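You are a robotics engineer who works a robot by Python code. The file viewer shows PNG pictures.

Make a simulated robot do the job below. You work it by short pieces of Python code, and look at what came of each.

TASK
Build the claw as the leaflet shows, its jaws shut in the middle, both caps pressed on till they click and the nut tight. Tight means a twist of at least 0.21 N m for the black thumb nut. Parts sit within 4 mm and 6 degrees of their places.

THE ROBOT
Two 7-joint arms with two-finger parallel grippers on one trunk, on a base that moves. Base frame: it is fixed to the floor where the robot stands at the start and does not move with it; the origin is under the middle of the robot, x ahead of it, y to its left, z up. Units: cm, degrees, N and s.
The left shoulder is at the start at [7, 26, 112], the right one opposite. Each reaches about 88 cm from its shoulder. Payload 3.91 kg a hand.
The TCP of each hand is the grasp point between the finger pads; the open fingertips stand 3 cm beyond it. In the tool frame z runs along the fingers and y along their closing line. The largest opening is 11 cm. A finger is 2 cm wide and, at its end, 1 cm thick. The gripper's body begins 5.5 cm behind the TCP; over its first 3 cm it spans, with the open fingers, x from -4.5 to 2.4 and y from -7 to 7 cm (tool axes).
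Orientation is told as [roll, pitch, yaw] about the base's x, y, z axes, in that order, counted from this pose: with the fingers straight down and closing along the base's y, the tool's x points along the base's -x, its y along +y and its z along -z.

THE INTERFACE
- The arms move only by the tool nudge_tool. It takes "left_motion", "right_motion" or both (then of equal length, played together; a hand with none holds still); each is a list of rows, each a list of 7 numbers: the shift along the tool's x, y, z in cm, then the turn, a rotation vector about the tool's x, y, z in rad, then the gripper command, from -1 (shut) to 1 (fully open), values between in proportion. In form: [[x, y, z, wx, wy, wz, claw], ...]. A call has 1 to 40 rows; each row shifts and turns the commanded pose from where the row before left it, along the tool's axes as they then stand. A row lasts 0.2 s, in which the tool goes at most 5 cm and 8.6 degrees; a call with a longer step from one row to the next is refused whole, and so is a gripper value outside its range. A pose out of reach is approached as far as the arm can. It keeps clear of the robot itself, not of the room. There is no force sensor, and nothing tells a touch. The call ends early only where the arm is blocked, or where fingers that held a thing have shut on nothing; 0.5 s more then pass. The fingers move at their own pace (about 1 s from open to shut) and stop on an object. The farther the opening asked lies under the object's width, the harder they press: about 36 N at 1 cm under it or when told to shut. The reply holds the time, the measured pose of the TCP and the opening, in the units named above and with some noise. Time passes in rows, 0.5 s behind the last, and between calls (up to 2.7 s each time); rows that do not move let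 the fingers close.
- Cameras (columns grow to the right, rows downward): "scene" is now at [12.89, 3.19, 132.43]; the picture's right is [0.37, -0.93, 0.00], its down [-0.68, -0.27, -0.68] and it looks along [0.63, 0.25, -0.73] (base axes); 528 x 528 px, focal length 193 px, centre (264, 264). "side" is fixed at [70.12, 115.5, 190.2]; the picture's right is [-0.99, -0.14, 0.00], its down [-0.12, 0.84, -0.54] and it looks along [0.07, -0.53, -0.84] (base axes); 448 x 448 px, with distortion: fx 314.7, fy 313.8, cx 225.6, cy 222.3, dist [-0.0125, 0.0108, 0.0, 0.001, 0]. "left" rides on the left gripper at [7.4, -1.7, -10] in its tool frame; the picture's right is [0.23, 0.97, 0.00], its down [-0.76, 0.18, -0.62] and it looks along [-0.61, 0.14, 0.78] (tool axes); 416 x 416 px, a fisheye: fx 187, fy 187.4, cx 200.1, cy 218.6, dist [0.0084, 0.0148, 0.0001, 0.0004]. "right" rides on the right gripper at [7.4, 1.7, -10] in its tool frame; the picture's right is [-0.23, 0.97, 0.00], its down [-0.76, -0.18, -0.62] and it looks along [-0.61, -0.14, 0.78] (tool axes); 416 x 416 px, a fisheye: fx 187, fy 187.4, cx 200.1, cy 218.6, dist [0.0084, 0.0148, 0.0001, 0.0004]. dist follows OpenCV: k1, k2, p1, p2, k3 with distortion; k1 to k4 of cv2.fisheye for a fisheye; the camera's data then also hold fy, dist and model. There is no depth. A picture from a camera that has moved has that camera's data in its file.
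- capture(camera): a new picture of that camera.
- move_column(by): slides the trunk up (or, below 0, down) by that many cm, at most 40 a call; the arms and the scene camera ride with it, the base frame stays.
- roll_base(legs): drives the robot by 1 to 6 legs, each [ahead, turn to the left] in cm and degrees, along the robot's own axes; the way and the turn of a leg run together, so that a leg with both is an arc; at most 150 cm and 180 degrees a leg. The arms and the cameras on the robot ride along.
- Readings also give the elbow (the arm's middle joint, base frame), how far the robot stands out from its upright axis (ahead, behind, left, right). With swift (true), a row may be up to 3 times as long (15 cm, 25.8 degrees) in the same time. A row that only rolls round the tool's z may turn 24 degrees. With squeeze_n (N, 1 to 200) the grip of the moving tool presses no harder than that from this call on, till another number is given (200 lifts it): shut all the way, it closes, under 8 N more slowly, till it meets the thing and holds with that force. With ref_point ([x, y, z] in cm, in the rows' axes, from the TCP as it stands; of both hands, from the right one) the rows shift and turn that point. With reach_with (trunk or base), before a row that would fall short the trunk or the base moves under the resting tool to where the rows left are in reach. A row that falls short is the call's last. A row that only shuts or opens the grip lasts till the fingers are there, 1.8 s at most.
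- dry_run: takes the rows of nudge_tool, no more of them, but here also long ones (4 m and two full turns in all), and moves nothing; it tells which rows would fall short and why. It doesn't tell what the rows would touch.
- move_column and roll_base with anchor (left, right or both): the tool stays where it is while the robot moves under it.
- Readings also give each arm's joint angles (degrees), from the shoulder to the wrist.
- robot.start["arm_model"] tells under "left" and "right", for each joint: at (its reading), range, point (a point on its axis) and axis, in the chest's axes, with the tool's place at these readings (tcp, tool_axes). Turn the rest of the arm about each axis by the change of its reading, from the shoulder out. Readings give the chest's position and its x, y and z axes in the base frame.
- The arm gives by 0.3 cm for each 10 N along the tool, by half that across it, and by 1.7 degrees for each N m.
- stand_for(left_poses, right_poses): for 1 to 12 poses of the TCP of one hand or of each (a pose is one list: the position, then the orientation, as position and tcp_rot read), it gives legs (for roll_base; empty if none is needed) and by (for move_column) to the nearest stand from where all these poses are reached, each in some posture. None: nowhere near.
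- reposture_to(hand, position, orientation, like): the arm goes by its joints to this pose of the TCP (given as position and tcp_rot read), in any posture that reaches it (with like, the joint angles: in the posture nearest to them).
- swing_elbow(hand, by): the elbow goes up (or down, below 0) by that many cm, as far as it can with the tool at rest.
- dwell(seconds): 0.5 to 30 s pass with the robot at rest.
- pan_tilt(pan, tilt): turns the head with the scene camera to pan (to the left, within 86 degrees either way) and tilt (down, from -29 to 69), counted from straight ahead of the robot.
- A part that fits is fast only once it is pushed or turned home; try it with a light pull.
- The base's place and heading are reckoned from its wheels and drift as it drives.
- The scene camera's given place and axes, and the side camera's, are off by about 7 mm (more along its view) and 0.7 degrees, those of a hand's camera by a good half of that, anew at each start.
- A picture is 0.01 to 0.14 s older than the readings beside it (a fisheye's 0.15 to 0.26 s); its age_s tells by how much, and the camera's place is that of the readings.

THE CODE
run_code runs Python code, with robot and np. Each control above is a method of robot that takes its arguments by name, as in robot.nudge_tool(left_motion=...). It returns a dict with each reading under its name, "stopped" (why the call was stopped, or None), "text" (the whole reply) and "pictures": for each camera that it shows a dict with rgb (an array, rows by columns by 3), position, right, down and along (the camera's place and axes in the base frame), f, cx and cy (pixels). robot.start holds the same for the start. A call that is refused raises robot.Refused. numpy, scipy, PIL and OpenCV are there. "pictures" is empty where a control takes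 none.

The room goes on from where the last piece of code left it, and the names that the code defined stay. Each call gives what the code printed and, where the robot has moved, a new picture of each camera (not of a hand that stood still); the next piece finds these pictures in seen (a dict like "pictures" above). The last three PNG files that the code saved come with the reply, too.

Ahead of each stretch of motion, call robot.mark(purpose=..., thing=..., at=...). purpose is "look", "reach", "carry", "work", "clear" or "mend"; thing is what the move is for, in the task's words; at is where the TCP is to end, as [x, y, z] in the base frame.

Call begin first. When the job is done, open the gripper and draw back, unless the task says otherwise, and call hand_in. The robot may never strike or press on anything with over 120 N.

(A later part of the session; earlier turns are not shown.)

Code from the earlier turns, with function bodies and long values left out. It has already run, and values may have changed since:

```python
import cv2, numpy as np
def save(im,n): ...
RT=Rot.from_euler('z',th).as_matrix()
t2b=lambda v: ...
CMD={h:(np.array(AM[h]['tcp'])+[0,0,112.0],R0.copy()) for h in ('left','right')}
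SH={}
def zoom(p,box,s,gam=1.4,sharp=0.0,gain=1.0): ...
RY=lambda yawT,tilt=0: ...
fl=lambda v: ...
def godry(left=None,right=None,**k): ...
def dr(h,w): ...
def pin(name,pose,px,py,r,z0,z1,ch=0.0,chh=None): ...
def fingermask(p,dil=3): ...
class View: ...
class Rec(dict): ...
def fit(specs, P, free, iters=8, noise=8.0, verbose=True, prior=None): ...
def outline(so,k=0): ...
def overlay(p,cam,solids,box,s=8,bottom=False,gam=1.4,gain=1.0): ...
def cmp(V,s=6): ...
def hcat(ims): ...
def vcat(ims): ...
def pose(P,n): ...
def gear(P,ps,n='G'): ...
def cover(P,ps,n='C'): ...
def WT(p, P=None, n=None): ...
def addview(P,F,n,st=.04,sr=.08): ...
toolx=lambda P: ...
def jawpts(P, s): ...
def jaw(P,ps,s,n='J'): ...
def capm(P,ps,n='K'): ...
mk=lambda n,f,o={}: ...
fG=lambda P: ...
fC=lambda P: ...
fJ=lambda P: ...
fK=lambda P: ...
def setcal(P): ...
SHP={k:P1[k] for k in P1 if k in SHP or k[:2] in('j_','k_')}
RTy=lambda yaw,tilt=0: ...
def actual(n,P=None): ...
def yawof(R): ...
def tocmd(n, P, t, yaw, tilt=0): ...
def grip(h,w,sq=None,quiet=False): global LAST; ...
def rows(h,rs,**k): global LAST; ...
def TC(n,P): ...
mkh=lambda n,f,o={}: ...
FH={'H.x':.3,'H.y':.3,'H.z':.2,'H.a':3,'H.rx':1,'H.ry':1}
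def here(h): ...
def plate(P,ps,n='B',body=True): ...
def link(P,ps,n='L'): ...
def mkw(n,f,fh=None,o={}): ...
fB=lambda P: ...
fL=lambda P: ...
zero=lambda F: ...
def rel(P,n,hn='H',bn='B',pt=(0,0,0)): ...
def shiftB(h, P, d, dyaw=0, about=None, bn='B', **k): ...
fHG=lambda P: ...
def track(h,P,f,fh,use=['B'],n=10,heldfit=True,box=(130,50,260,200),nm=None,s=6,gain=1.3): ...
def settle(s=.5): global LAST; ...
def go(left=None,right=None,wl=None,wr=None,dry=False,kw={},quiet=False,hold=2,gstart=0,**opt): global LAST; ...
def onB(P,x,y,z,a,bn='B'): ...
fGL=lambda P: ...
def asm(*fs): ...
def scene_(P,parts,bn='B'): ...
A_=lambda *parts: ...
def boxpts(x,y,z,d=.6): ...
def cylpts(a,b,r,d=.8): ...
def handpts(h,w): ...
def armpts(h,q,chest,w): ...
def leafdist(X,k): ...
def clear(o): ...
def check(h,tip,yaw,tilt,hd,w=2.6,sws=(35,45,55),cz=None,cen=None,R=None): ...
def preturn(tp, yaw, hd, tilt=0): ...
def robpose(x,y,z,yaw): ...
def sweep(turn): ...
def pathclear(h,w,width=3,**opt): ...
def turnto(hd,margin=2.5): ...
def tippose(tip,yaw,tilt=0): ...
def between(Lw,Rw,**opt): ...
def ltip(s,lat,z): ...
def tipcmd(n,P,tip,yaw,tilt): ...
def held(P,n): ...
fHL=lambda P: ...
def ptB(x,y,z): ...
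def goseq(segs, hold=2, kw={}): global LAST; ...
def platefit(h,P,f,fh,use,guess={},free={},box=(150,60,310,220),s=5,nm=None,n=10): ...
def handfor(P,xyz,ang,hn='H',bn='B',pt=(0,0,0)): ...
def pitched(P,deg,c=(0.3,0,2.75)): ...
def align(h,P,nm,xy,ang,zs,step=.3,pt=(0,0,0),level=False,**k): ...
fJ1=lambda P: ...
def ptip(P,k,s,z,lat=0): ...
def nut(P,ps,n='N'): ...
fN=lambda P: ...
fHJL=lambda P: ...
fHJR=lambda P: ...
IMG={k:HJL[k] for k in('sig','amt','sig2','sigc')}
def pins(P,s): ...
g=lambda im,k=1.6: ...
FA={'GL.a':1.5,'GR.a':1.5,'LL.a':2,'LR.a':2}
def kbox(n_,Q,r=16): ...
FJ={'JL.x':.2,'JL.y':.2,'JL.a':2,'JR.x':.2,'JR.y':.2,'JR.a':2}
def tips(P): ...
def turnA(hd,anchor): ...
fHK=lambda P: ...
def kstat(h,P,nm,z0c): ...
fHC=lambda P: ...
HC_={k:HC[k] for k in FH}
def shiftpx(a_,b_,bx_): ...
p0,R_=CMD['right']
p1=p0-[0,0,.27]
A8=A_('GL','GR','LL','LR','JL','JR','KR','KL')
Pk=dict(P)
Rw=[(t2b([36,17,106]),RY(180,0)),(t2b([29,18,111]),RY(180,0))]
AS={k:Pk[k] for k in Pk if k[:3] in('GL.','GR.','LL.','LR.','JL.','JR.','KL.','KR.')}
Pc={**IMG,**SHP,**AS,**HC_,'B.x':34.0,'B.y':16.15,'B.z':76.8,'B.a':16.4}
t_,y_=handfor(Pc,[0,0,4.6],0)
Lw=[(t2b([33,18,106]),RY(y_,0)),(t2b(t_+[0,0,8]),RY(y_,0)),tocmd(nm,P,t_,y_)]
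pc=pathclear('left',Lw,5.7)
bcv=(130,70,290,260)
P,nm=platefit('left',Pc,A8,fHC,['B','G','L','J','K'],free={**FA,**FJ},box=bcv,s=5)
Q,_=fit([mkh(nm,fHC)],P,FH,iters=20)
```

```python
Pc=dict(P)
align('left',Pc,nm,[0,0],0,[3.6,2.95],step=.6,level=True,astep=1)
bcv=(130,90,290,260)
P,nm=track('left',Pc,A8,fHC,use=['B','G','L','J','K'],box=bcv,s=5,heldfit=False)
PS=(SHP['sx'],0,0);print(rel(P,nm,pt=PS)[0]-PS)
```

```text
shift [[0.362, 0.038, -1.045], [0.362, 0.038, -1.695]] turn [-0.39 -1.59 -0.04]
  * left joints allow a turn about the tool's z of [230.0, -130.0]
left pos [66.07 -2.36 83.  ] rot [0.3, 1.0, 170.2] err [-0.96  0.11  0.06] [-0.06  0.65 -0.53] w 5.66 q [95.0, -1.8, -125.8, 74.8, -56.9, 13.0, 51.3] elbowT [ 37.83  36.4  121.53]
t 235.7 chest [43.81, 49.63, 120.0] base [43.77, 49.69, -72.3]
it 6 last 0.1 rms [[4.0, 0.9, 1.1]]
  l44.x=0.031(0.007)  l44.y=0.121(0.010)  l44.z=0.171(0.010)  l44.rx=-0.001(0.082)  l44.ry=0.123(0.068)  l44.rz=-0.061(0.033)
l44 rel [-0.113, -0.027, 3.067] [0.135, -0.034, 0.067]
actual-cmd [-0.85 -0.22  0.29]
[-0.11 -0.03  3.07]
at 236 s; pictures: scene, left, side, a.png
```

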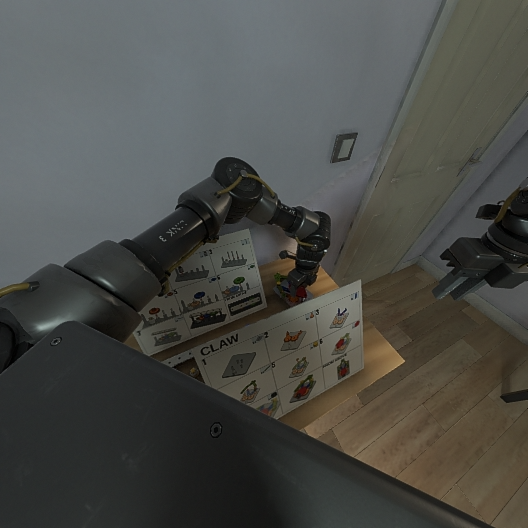

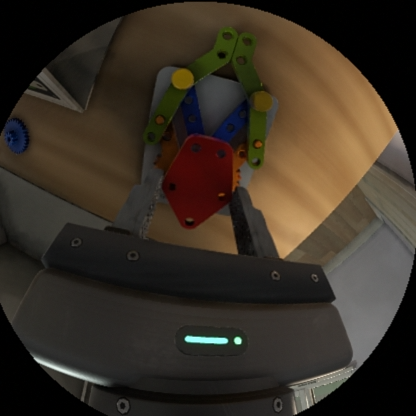

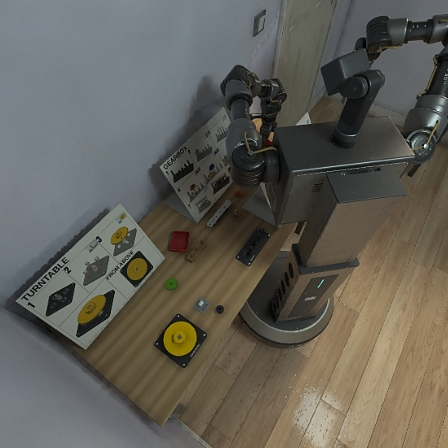

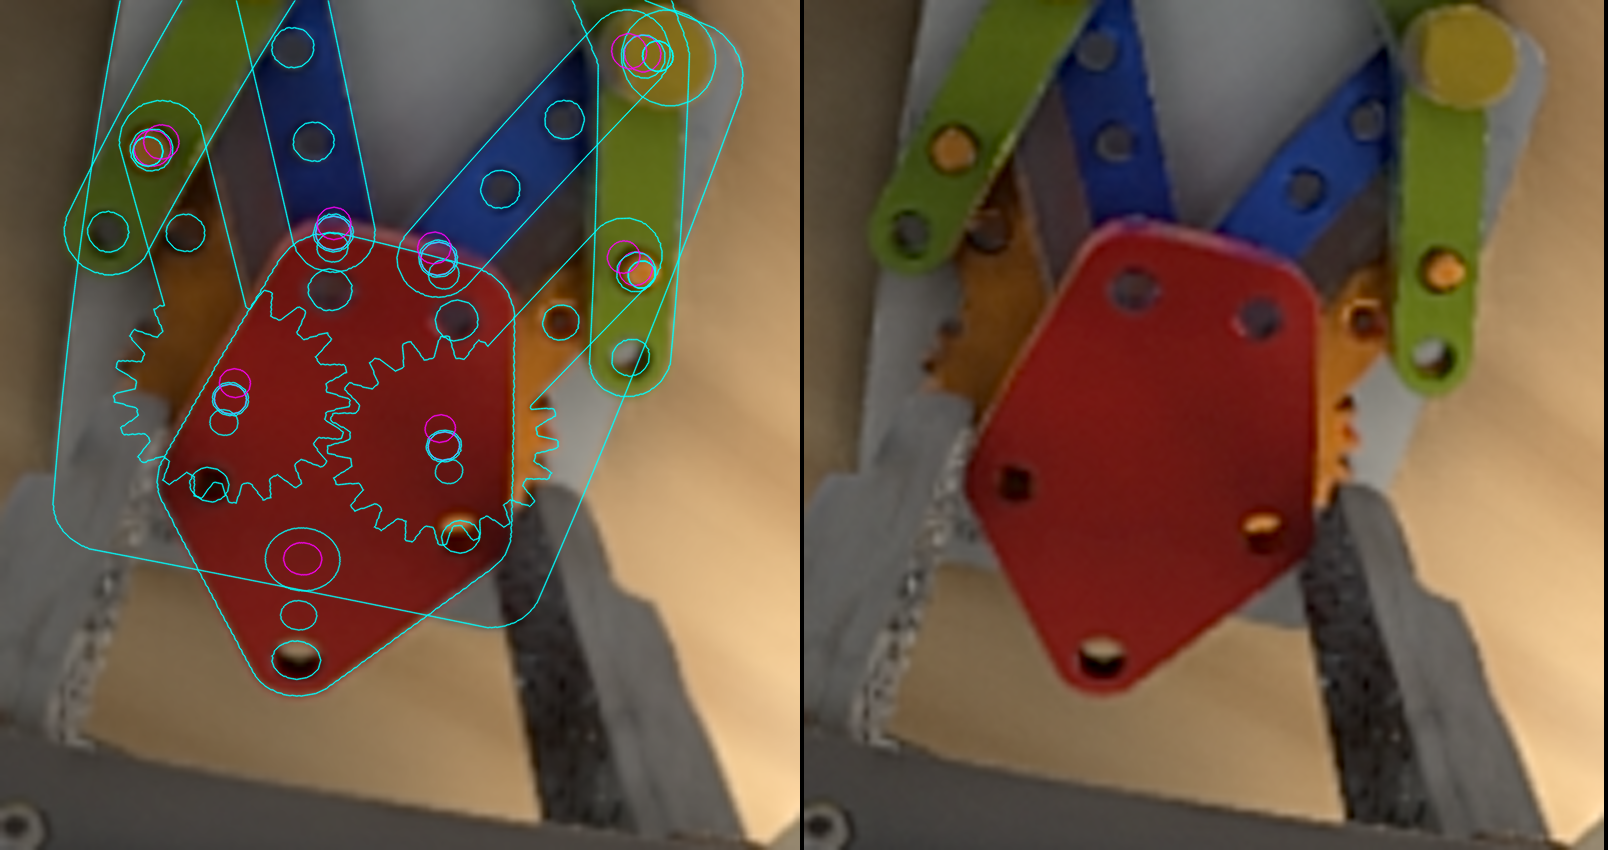

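```python
shiftB('left',P,[[.115,.027,-.2]],step=.2)
P,nm=track('left',Pc,A8,fHC,use=['B','G','L','J','K'],box=bcv,s=5,heldfit=False)
r_,e_=rel(P,nm,pt=PS);d_=r_-PS;print(d_)
if np.hypot(*d_[:2])<.05:
    shiftB('left',P,[[-d_[0]*.5,-d_[1]*.5,-.1],[-d_[0]*.5,-d_[1]*.5,2.3-d_[2]]],step=.2)
    P,nm=track('left',Pc,A8,fHC,use=['B','G','L','J','K'],box=bcv,s=5)
    print(rel(P,nm,pt=PS)[0]-PS)
```

```text
* left joints allow a turn about the tool's z of [230.0, -130.0]
left pos [66.23 -2.51 82.89] rot [0.3, 1.0, 170.2] err [-0.92 -0.04  0.15] [-0.06  0.65 -0.53] w 5.66 q [94.8, -1.7, -125.9, 74.7, -56.8, 12.8, 51.2] elbowT [ 37.97  36.47 121.38]
t 236.6 chest [43.79, 49.63, 120.0] base [43.77, 49.69, -72.3]
it 9 last 0.2 rms [[4.0, 0.8, 1.1]]
  l45.x=-0.042(0.007)  l45.y=0.235(0.010)  l45.z=0.171(0.010)  l45.rx=0.036(0.081)  l45.ry=0.081(0.069)  l45.rz=-0.016(0.033)
l45 rel [-0.015, 0.025, 2.896] [0.151, -0.03, 0.069]
actual-cmd [-0.87 -0.2   0.32]
[-0.02  0.02  2.89]
  * left joints allow a turn about the tool's z of [230.0, -130.0]
left pos [66.3  -2.34 82.36] rot [0.2, 1.0, 170.2] err [-0.85  0.14  0.21] [ 0.04  0.63 -0.53] w 5.66 q [94.2, -1.9, -126.1, 73.9, -56.5, 12.7, 50.7] elbowT [ 38.05  36.12 120.91]
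t 237.9 chest [43.8, 49.65, 120.0] base [43.77, 49.69, -72.3]
it 8 last 0.3 rms [[3.8, 0.8, 1.1]]
  l46.x=-0.007(0.007)  l46.y=0.038(0.009)  l46.z=0.178(0.009)  l46.rx=-0.114(0.078)  l46.ry=0.155(0.071)  l46.rz=0.021(0.032)
it 6 last 0.2 rms [[2.5, 0.9, 0.7]]
  H.x=-0.133(0.010)  H.y=-0.032(0.006)  H.z=3.119(0.020)  H.a=179.505(0.132)  H.rx=1.272(0.518)  H.ry=6.432(0.320)
l46 rel [0.016, -0.052, 2.316] [0.088, 0.047, 0.118]
actual-cmd [-0.83 -0.25  0.33]
[ 0.02 -0.06  2.32]
at 238 s; pictures: scene, left, side, a.png
```

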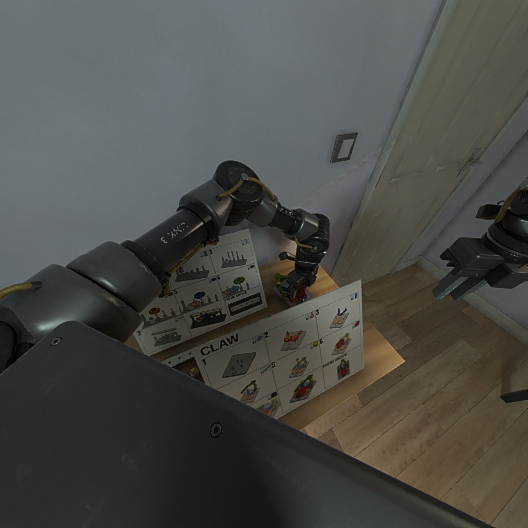

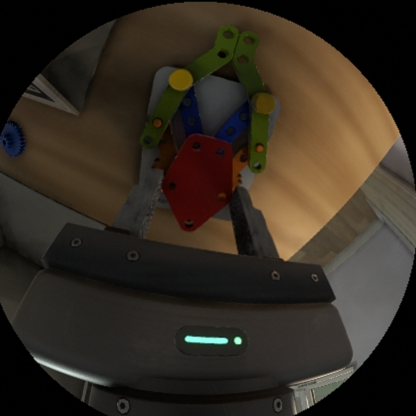

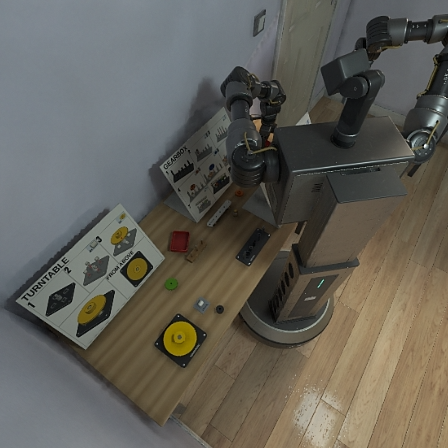

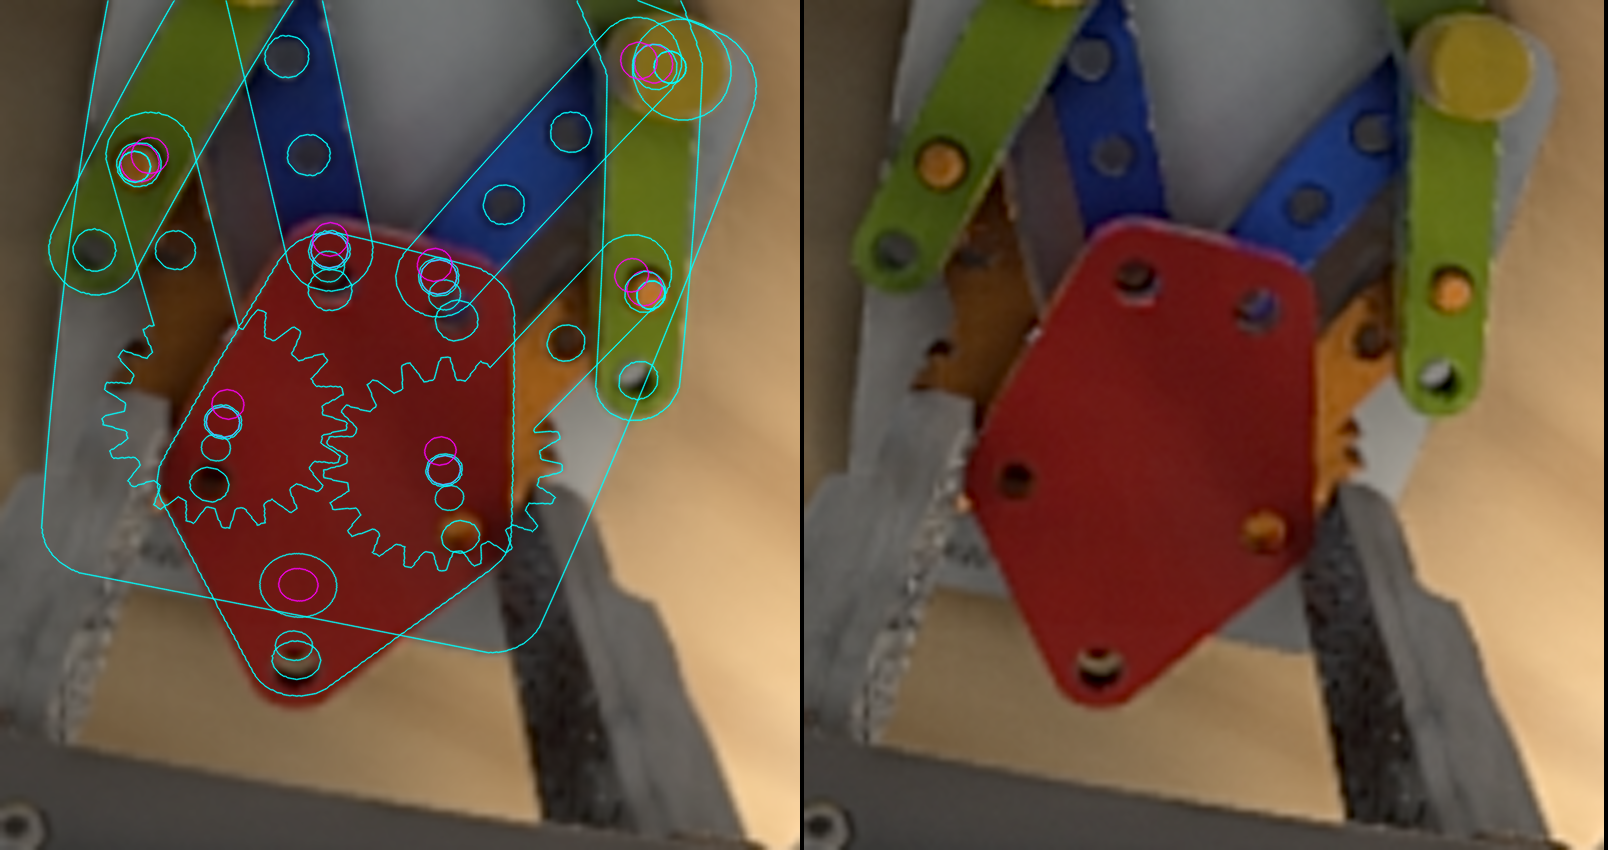

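```python
Q=dict(P);Q['H.ry']=6.4
Q,_=fit([mkw(nm,A8,fHC,dict(use=['H']))],Q,{**FH,'H.ry':3},iters=20)
print(rel(Q,nm),rel(Q,nm,pt=PS)[0]-PS)
QC=Q
bs=(170,205,210,240)
s_=mkw(nm,A8,fHC,{})
save(vcat([hcat([zoom(SH['l45'],bs,14,sharp=.5,gain=2.2),zoom(SH[nm],bs,14,sharp=.5,gain=2.2),overlay(SH[nm],*s_[1](Q),bs,14,gain=2.2)])]),'c.png')
# independent plate fits on each picture
for n_ in('l43','l44','l45','l46'):
    for use in(['B'],['G','L'],['J','K']):
        Z=dict(Pc if n_!='l46' else {**Pc,**{k:Q[k] for k in FH}});F={};addview(Z,F,n_,.2,.25)
        if n_!='l43': Z[n_+'.z']=.17
        Z,_=fit([mkw(n_,A8,fHC,dict(use=use))],Z,F,iters=20,verbose=False)
        print(n_,use,np.round(rel(Z,n_,pt=PS)[0]-PS,3).tolist(),np.round(rel(Z,n_)[1],2))
```

```text
it 3 last 0.2 rms [[2.4, 0.8, 0.7]]
  H.x=-0.150(0.010)  H.y=-0.026(0.006)  H.z=3.157(0.020)  H.a=179.318(0.131)  H.rx=1.134(0.535)  H.ry=7.367(0.324)
(array([-0.  , -0.04,  2.34]), array([ 0.89,  6.51, -0.24])) [ 0.02 -0.03  2.69]
l43 ['B'] [-0.334, -0.023, 4.773] [-0.05  1.91  0.01]
l43 ['G', 'L'] [-0.346, -0.013, 4.732] [ 0.07  1.72 -0.15]
l43 ['J', 'K'] [-0.352, -0.005, 4.798] [-0.11  1.85 -0.06]
l44 ['B'] [-0.111, -0.036, 3.063] [ 0.08 -0.1   0.14]
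l44 ['G', 'L'] [-0.117, -0.049, 2.98] [ 0.18 -0.12  0.11]
l44 ['J', 'K'] [-0.105, -0.025, 3.153] [-0.18  0.29  0.07]
l45 ['B'] [-0.01, 0.002, 2.907] [ 0.13 -0.02  0.2 ]
l45 ['G', 'L'] [-0.001, 0.028, 2.854] [ 0.06 -0.03 -0.  ]
l45 ['J', 'K'] [-0.014, 0.043, 2.956] [-0.07  0.14  0.  ]
l46 ['B'] [0.028, -0.04, 2.695] [ 0.9   6.55 -0.16]
l46 ['G', 'L'] [0.012, -0.024, 2.615] [ 1.    6.4  -0.39]
l46 ['J', 'K'] [0.019, 0.006, 2.753] [ 0.45  6.76 -0.42]
at 238 s; pictures: c.png
```

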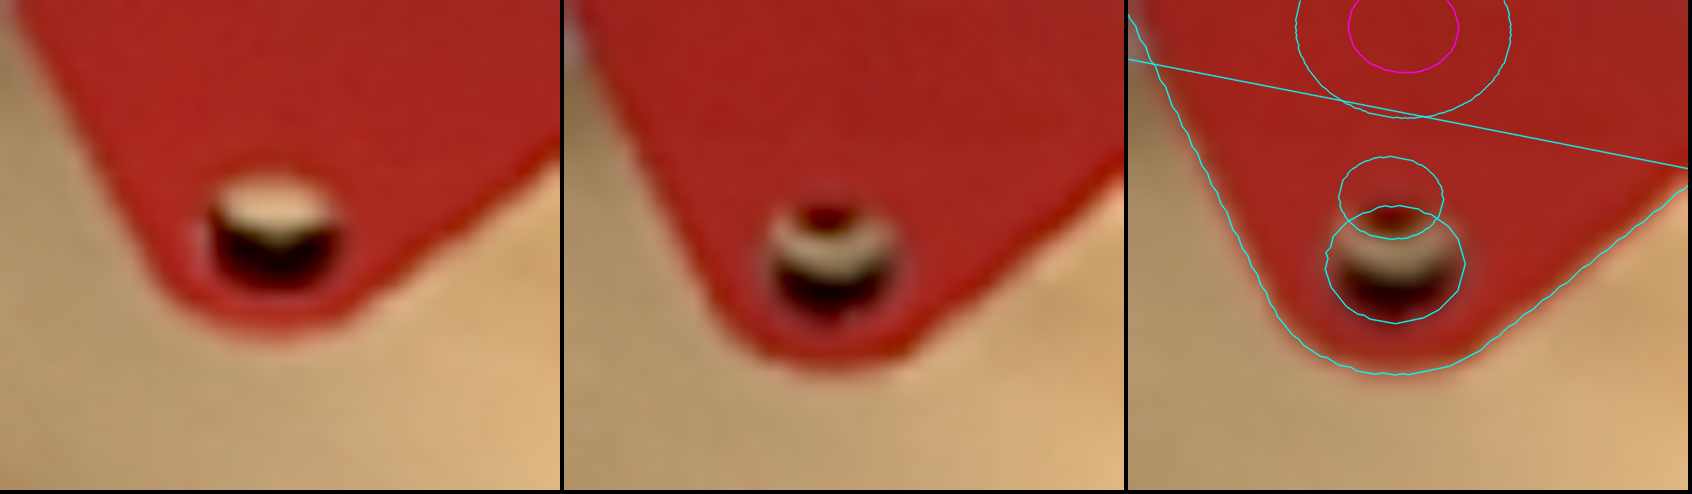

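```python
Pc.update({'H.x':-.145,'H.y':-.024,'H.z':3.16,'H.a':179.5,'H.rx':.5,'H.ry':7.1});P.update({k:Pc[k] for k in FH})
print(rel(P,nm),rel(P,nm,pt=PS)[0]-PS)
robot.mark(purpose='mend',thing='red cover (level it again)',at=fl(CMD['left'][0]+[0,0,.5]))
w_=align('left',P,nm,[PS[0]+.02,.02],0,[2.84],pt=PS,level=True,plan=True)
print(pathclear('left',w_,5.7))
godry([(CMD['left'][0]+[0,0,.15],CMD['left'][1])]+w_,step=.2,astep=2,rnd=.05)
P,nm=track('left',Pc,A8,fHC,use=['B','G','L','J','K'],box=bcv,s=5)
print(rel(P,nm,pt=PS)[0]-PS)
s_=mkw(nm,A8,fHC,{})
save(hcat([zoom(SH['l46'],bs,14,sharp=.5,gain=2.2),zoom(SH[nm],bs,14,sharp=.5,gain=2.2),overlay(SH[nm],*s_[1](P),bs,14,gain=2.2)]),'c.png')
```

```text
(array([ 0.  , -0.04,  2.34]), array([ 0.25,  6.25, -0.1 ])) [ 0.02 -0.04  2.67]
shift [[0.001, 0.057, 0.172]] turn [-1.35 -6.1   0.11]
fing:8.1g body:7.9g flange:11.0c cam:6.4g j6:7.4c j5:6.8c
  * left joints allow a turn about the tool's z of [240.0, -130.0]
left pos [65.82 -2.25 82.65] rot [0.6, 7.5, 170.2] err [-1.02  0.09  0.01] [-0.05  0.38 -0.69] w 5.66 q [95.1, -5.5, -127.3, 74.5, -60.2, 9.5, 54.0] elbowT [ 36.21  35.1  121.39]
t 239.4 chest [43.77, 49.61, 120.0] base [43.77, 49.69, -72.3]
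it 6 last 0.2 rms [[3.6, 0.8, 1.0]]
  l47.x=0.003(0.007)  l47.y=0.132(0.010)  l47.z=0.186(0.010)  l47.rx=-0.111(0.081)  l47.ry=0.189(0.070)  l47.rz=-0.019(0.036)
it 1 last 0.2 rms [[2.5, 0.9, 0.7]]
  H.x=-0.145(0.009)  H.y=-0.025(0.006)  H.z=3.148(0.019)  H.a=179.489(0.122)  H.rx=0.929(0.485)  H.ry=7.125(0.306)
l47 rel [-0.051, -0.001, 2.723] [-0.109, -0.187, -0.197]
actual-cmd [-0.9  -0.29  0.22]
[-0.05  0.01  2.71]
at 239 s; pictures: scene, left, side, a.png, c.png
```

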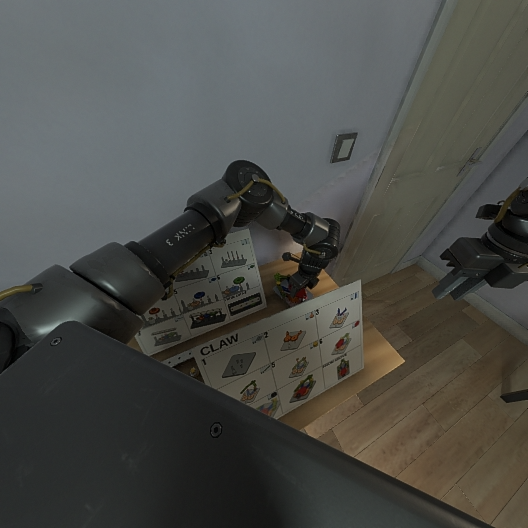

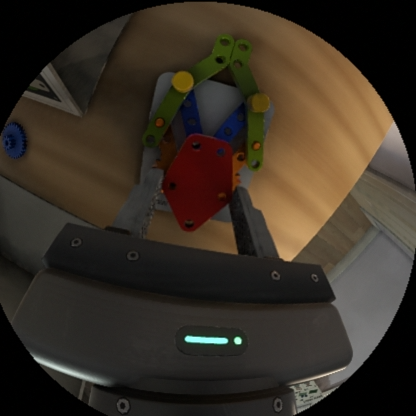

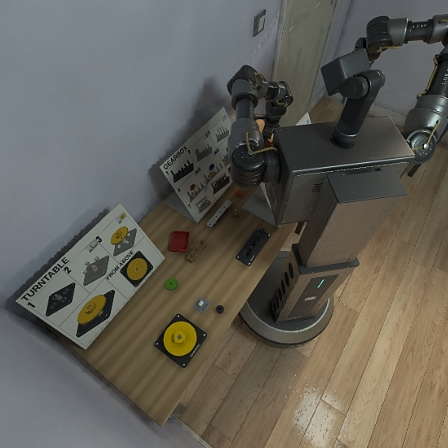

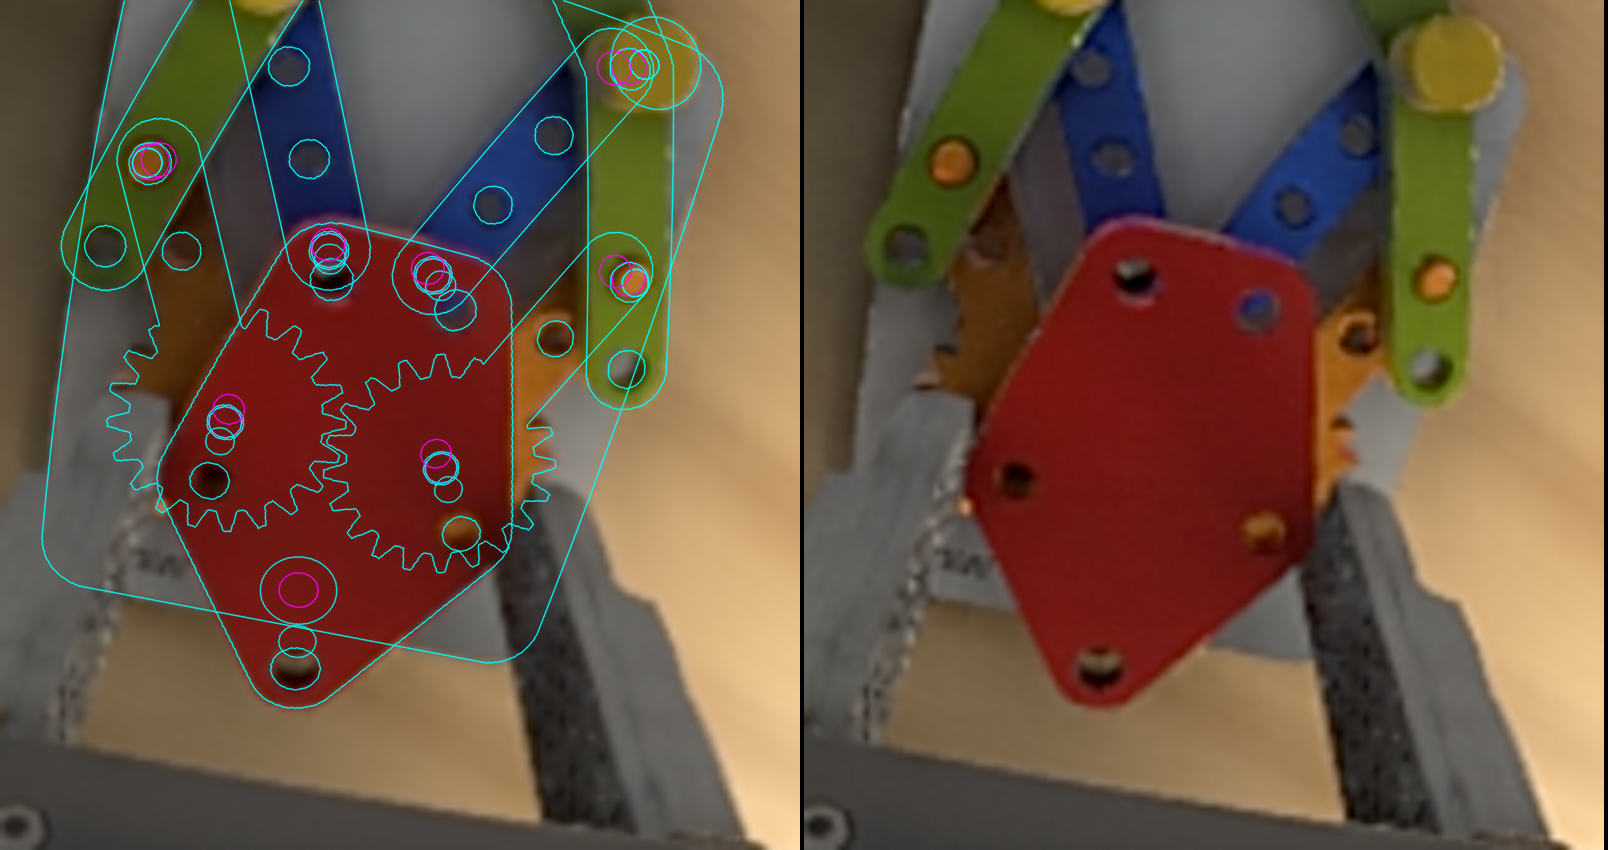

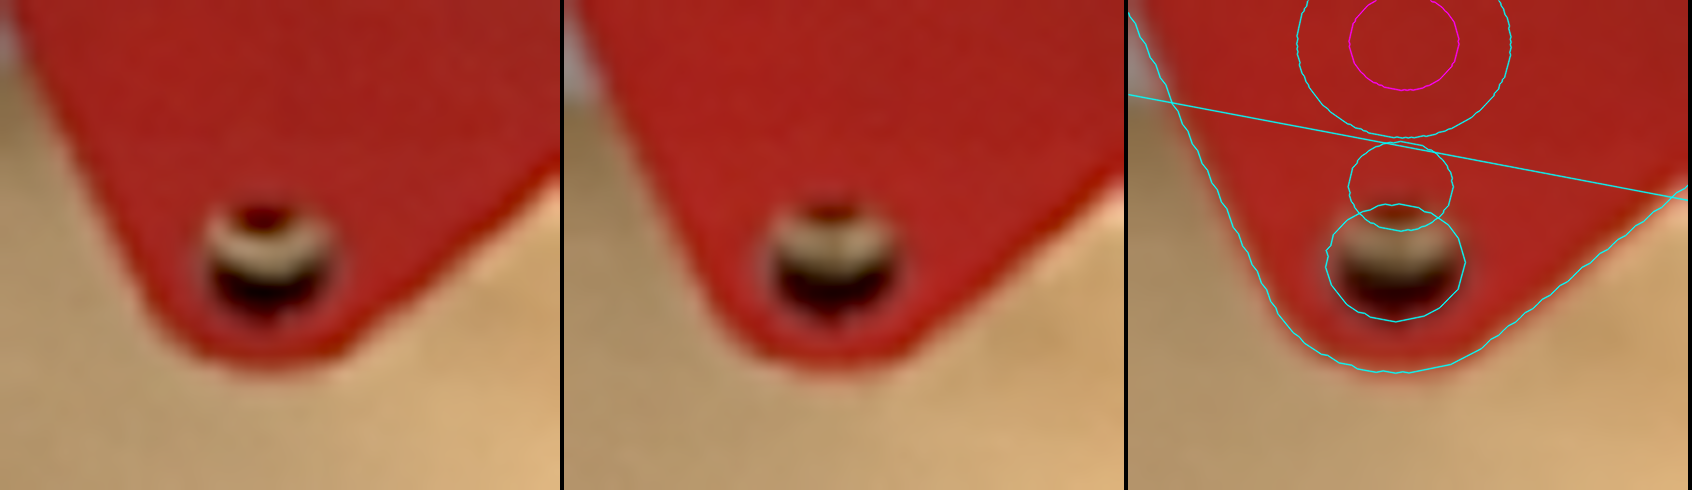

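```python
def cstat(prev):
    global P,nm
    P,nm=track('left',Pc,A8,fHC,use=['B','G','L','J','K'],box=bcv,s=5)
    print('stud hole',rel(P,nm,pt=PS)[0]-PS)
    s_=mkw(nm,A8,fHC,{})
    save(hcat([zoom(SH[prev],bs,14,sharp=.5,gain=2.2),zoom(SH[nm],bs,14,sharp=.5,gain=2.2),overlay(SH[nm],*s_[1](P),bs,14,gain=2.2)]),'c.png')
robot.mark(purpose='carry',thing='red cover',at=fl(CMD['left'][0]-[0,0,1.9]))
shiftB('left',P,[[.085,.025,.0],[.085,.025,-.15]],step=.08,rnd=.01)
cstat('l47')
```

```text
* left joints allow a turn about the tool's z of [240.0, -130.0]
left pos [66.02 -2.23 82.59] rot [0.6, 7.4, 170.2] err [-0.91  0.1   0.1 ] [-0.03  0.48 -0.69] w 5.66 q [94.9, -5.4, -127.4, 74.5, -60.1, 9.4, 53.9] elbowT [ 36.46  34.89 121.31]
t 240.7 chest [43.8, 49.63, 120.0] base [43.77, 49.69, -72.3]
it 5 last 0.2 rms [[3.6, 0.8, 1.0]]
  l48.x=0.052(0.007)  l48.y=0.048(0.010)  l48.z=0.103(0.010)  l48.rx=-0.096(0.082)  l48.ry=0.093(0.067)  l48.rz=-0.001(0.035)
it 1 last 0.2 rms [[2.2, 0.9, 0.6]]
  H.x=-0.142(0.009)  H.y=-0.024(0.006)  H.z=3.152(0.018)  H.a=179.563(0.131)  H.rx=0.548(0.466)  H.ry=6.920(0.319)
l48 rel [0.086, 0.065, 2.563] [-0.048, -0.213, -0.212]
actual-cmd [-0.86 -0.24  0.21]
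stud hole [0.09 0.08 2.55]
at 241 s; pictures: scene, side, a.png, c.png
```

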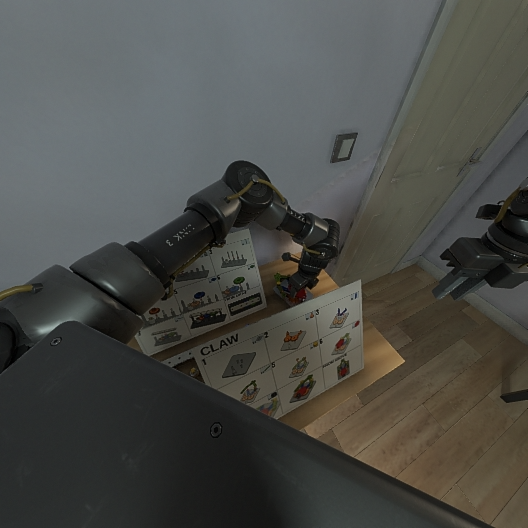

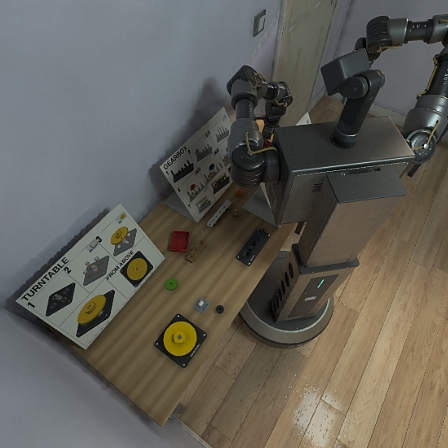

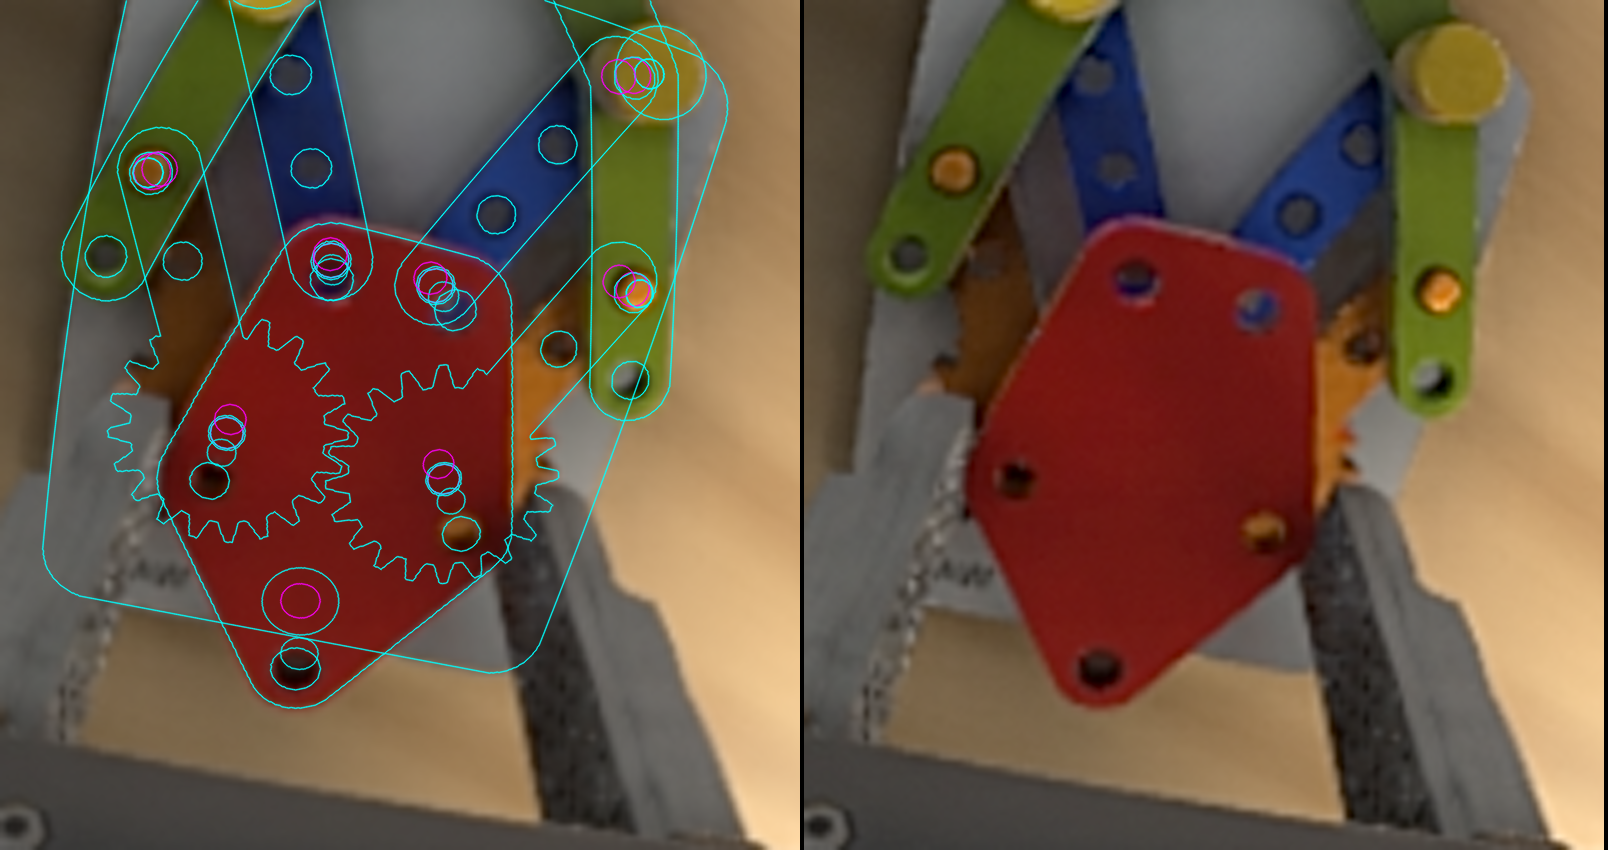

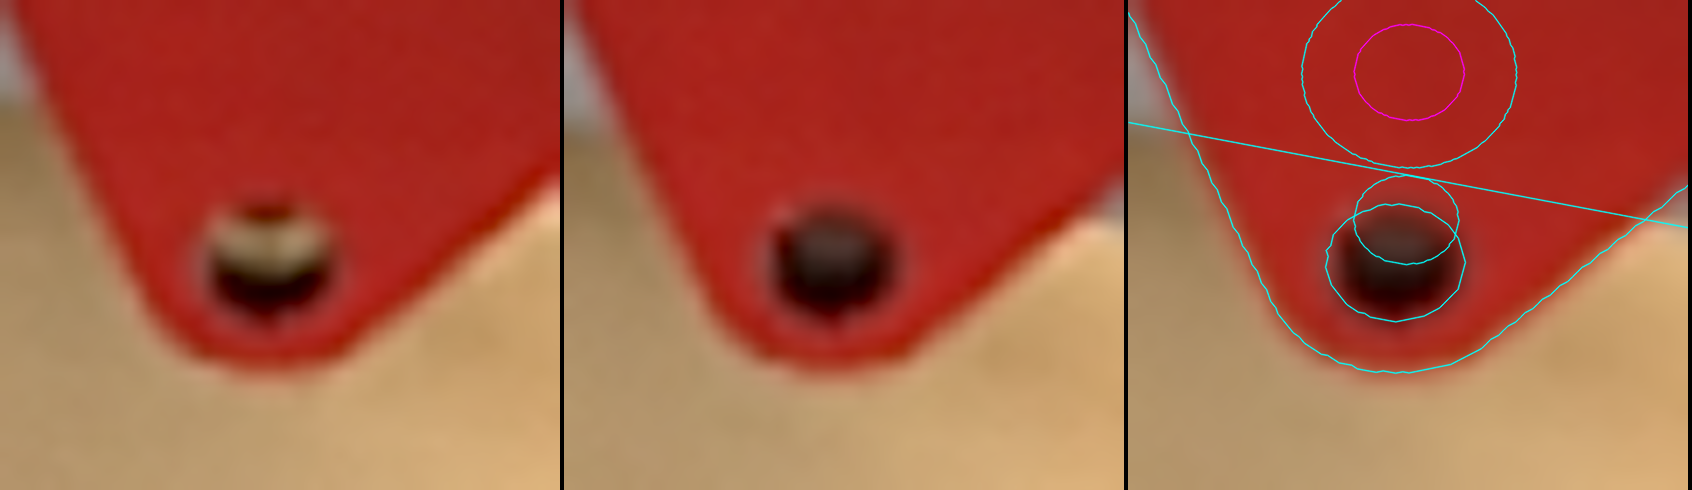

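```python
shiftB('left',P,[[0,0,-.22]],step=.11,rnd=.01,hold=1)
cstat('l48')
Q,_=fit([mkw(nm,A8,fHC,dict(use=['H']))],P,{**FH,'H.ry':3},iters=20)
if Q['H.ry']<7.8:
    shiftB('left',P,[[0,0,1.97-rel(P,nm)[0][2]]],step=.18,rnd=.01)
    cstat(nm)
```

```text
* left joints allow a turn about the tool's z of [230.0, -130.0]
left pos [65.89 -2.26 82.29] rot [0.6, 7.4, 170.2] err [-1.04  0.07  0.02] [-0.03  0.48 -0.69] w 5.66 q [94.7, -5.5, -127.4, 74.4, -60.0, 9.3, 53.9] elbowT [ 35.9   34.83 121.05]
t 241.7 chest [43.79, 49.63, 120.0] base [43.77, 49.69, -72.3]
it 7 last 0.2 rms [[3.6, 0.7, 1.0]]
  l49.x=0.093(0.007)  l49.y=0.168(0.010)  l49.z=0.250(0.010)  l49.rx=-0.097(0.081)  l49.ry=0.005(0.070)  l49.rz=-0.018(0.035)
it 1 last 0.1 rms [[2.2, 0.9, 0.6]]
  H.x=-0.144(0.009)  H.y=-0.024(0.006)  H.z=3.151(0.019)  H.a=179.503(0.136)  H.rx=0.768(0.486)  H.ry=7.000(0.330)
l49 rel [0.077, 0.039, 2.443] [-0.119, -0.241, -0.237]
actual-cmd [-0.86 -0.26  0.31]
stud hole [0.08 0.05 2.43]
it 1 last 0.1 rms [[2.2, 0.9, 0.6]]
  H.x=-0.144(0.009)  H.y=-0.024(0.006)  H.z=3.151(0.019)  H.a=179.506(0.137)  H.rx=0.769(0.486)  H.ry=6.982(0.347)
  * left joints allow a turn about the tool's z of [230.0, -130.0]
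left pos [66.   -2.23 81.79] rot [0.6, 7.4, 170.2] err [-0.93  0.1  -0.01] [-0.03  0.48 -0.69] w 5.66 q [94.1, -5.6, -127.7, 73.8, -59.8, 9.0, 53.6] elbowT [ 36.29  34.85 120.85]
t 243.0 chest [43.8, 49.63, 120.0] base [43.77, 49.69, -72.3]
it 7 last 0.3 rms [[3.9, 0.8, 1.0]]
  l50.x=-0.037(0.006)  l50.y=0.129(0.008)  l50.z=0.269(0.010)  l50.rx=-0.089(0.078)  l50.ry=0.112(0.069)  l50.rz=-0.079(0.033)
it 1 last 0.2 rms [[2.6, 1.0, 0.6]]
  H.x=-0.141(0.010)  H.y=-0.022(0.007)  H.z=3.137(0.020)  H.a=179.555(0.142)  H.rx=0.433(0.535)  H.ry=6.941(0.356)
l50 rel [0.058, 0.077, 1.93] [-0.096, -0.19, -0.264]
actual-cmd [-0.89 -0.23  0.27]
stud hole [0.06 0.09 1.92]
at 243 s; pictures: scene, left, side, a.png, c.png
```

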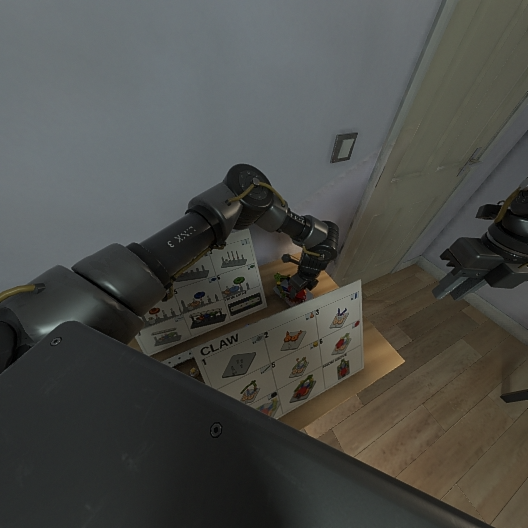

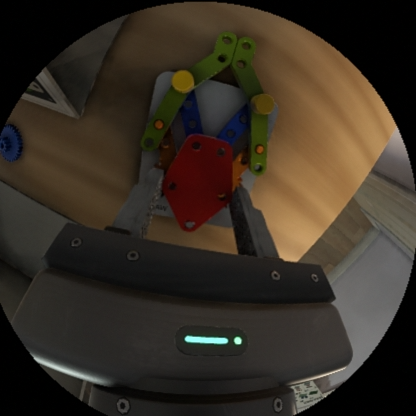

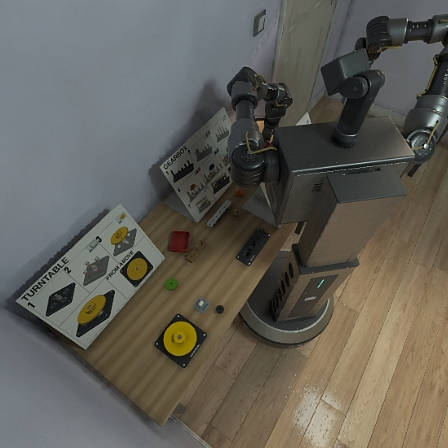

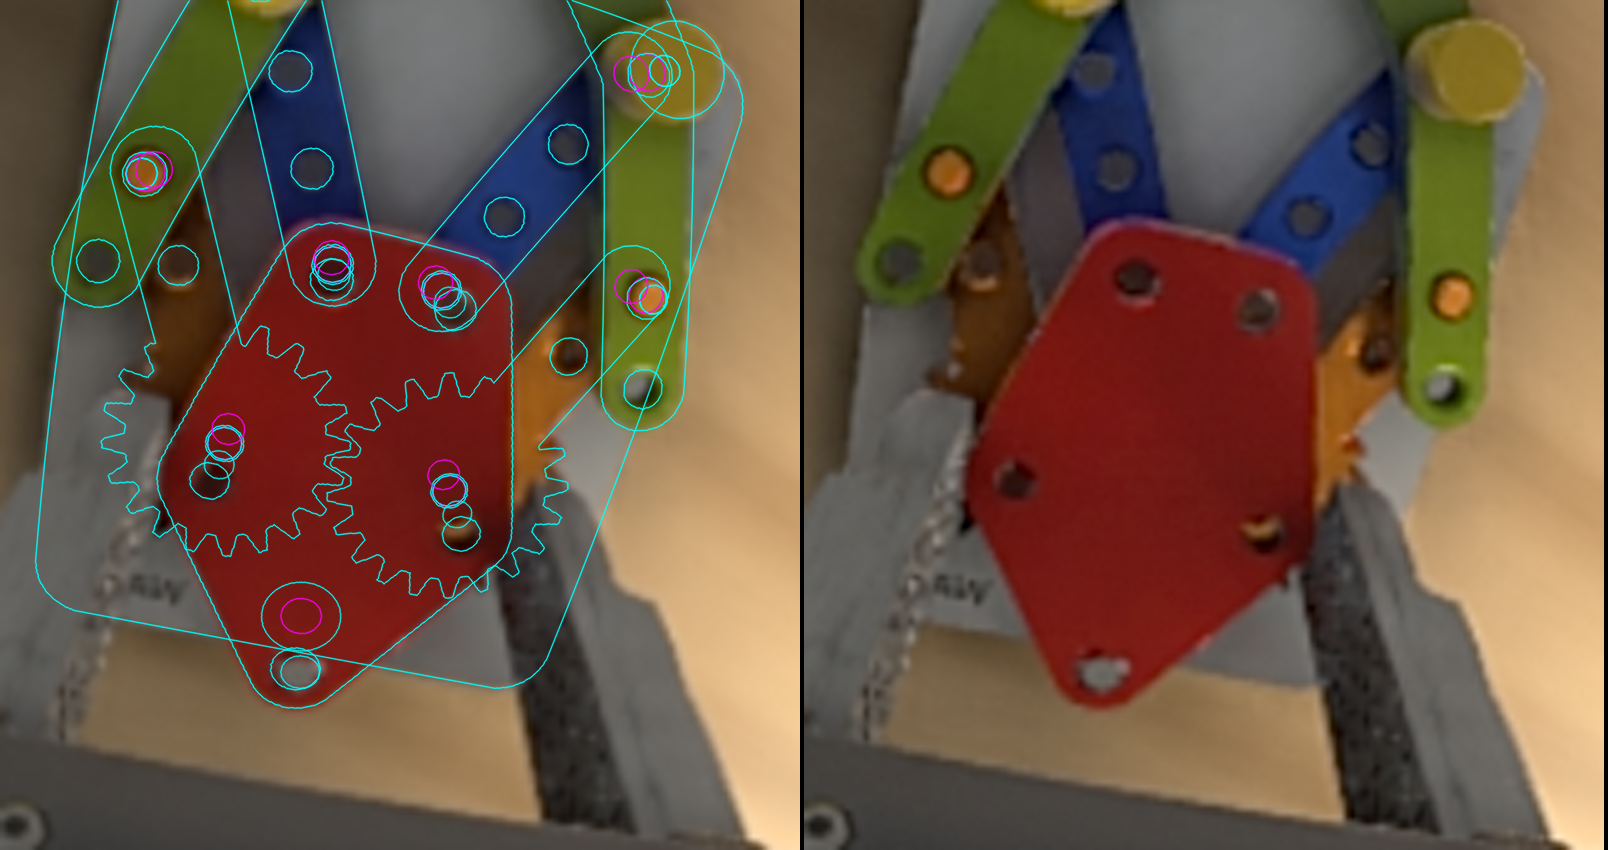

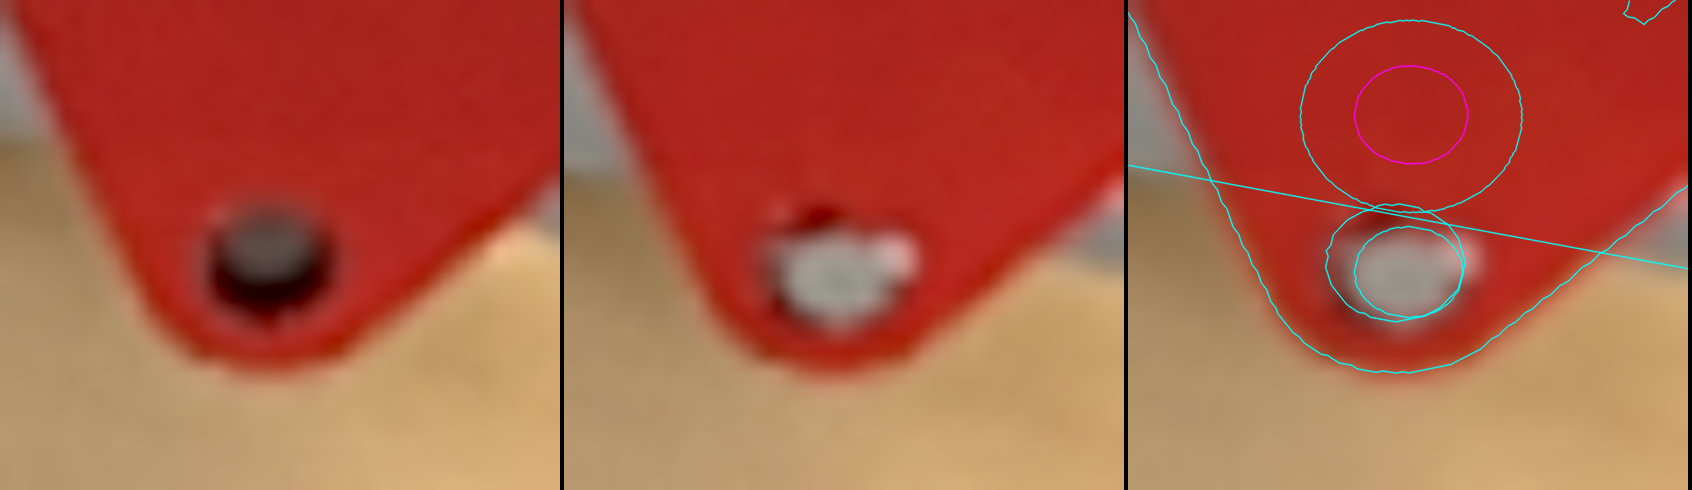

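```python
shiftB('left',P,[[-.02,-.02,-.04],[-.02,-.02,-.32]],step=.11,rnd=.01)
cstat(nm)
Q,_=fit([mkw(nm,A8,fHC,dict(use=['H']))],P,{**FH,'H.ry':3},iters=20)
bf=(185,137,232,165);s_=mkw(nm,A8,fHC,{})
save(hcat([zoom(SH['l50'],bf,12,sharp=.5,gain=2.6),zoom(SH[nm],bf,12,sharp=.5,gain=2.6),overlay(SH[nm],*s_[1](P),bf,12,gain=2.6)]),'c.png')
```

```text
* left joints allow a turn about the tool's z of [230.0, -130.0]
left pos [65.91 -2.21 81.47] rot [0.6, 7.4, 170.2] err [-1.    0.14 -0.01] [-0.03  0.48 -0.69] w 5.66 q [93.7, -5.8, -127.8, 73.3, -59.7, 8.9, 53.5] elbowT [ 36.04  34.56 120.5 ]
t 244.3 chest [43.8, 49.62, 120.0] base [43.77, 49.69, -72.3]
it 6 last 0.3 rms [[3.8, 0.9, 1.1]]
  l51.x=0.026(0.005)  l51.y=0.114(0.007)  l51.z=0.243(0.009)  l51.rx=-0.182(0.076)  l51.ry=0.183(0.065)  l51.rz=-0.073(0.029)
it 2 last 0.1 rms [[2.9, 1.2, 0.7]]
  H.x=-0.145(0.011)  H.y=-0.022(0.007)  H.z=3.135(0.021)  H.a=179.441(0.146)  H.rx=0.171(0.545)  H.ry=7.187(0.376)
l51 rel [0.038, 0.05, 1.591] [-0.142, -0.139, -0.238]
actual-cmd [-0.88 -0.24  0.25]
stud hole [0.04 0.06 1.58]
it 2 last 0.1 rms [[2.9, 1.2, 0.7]]
  H.x=-0.146(0.011)  H.y=-0.022(0.007)  H.z=3.135(0.022)  H.a=179.438(0.148)  H.rx=0.175(0.545)  H.ry=7.200(0.404)
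at 244 s; pictures: scene, left, side, a.png, c.png
```

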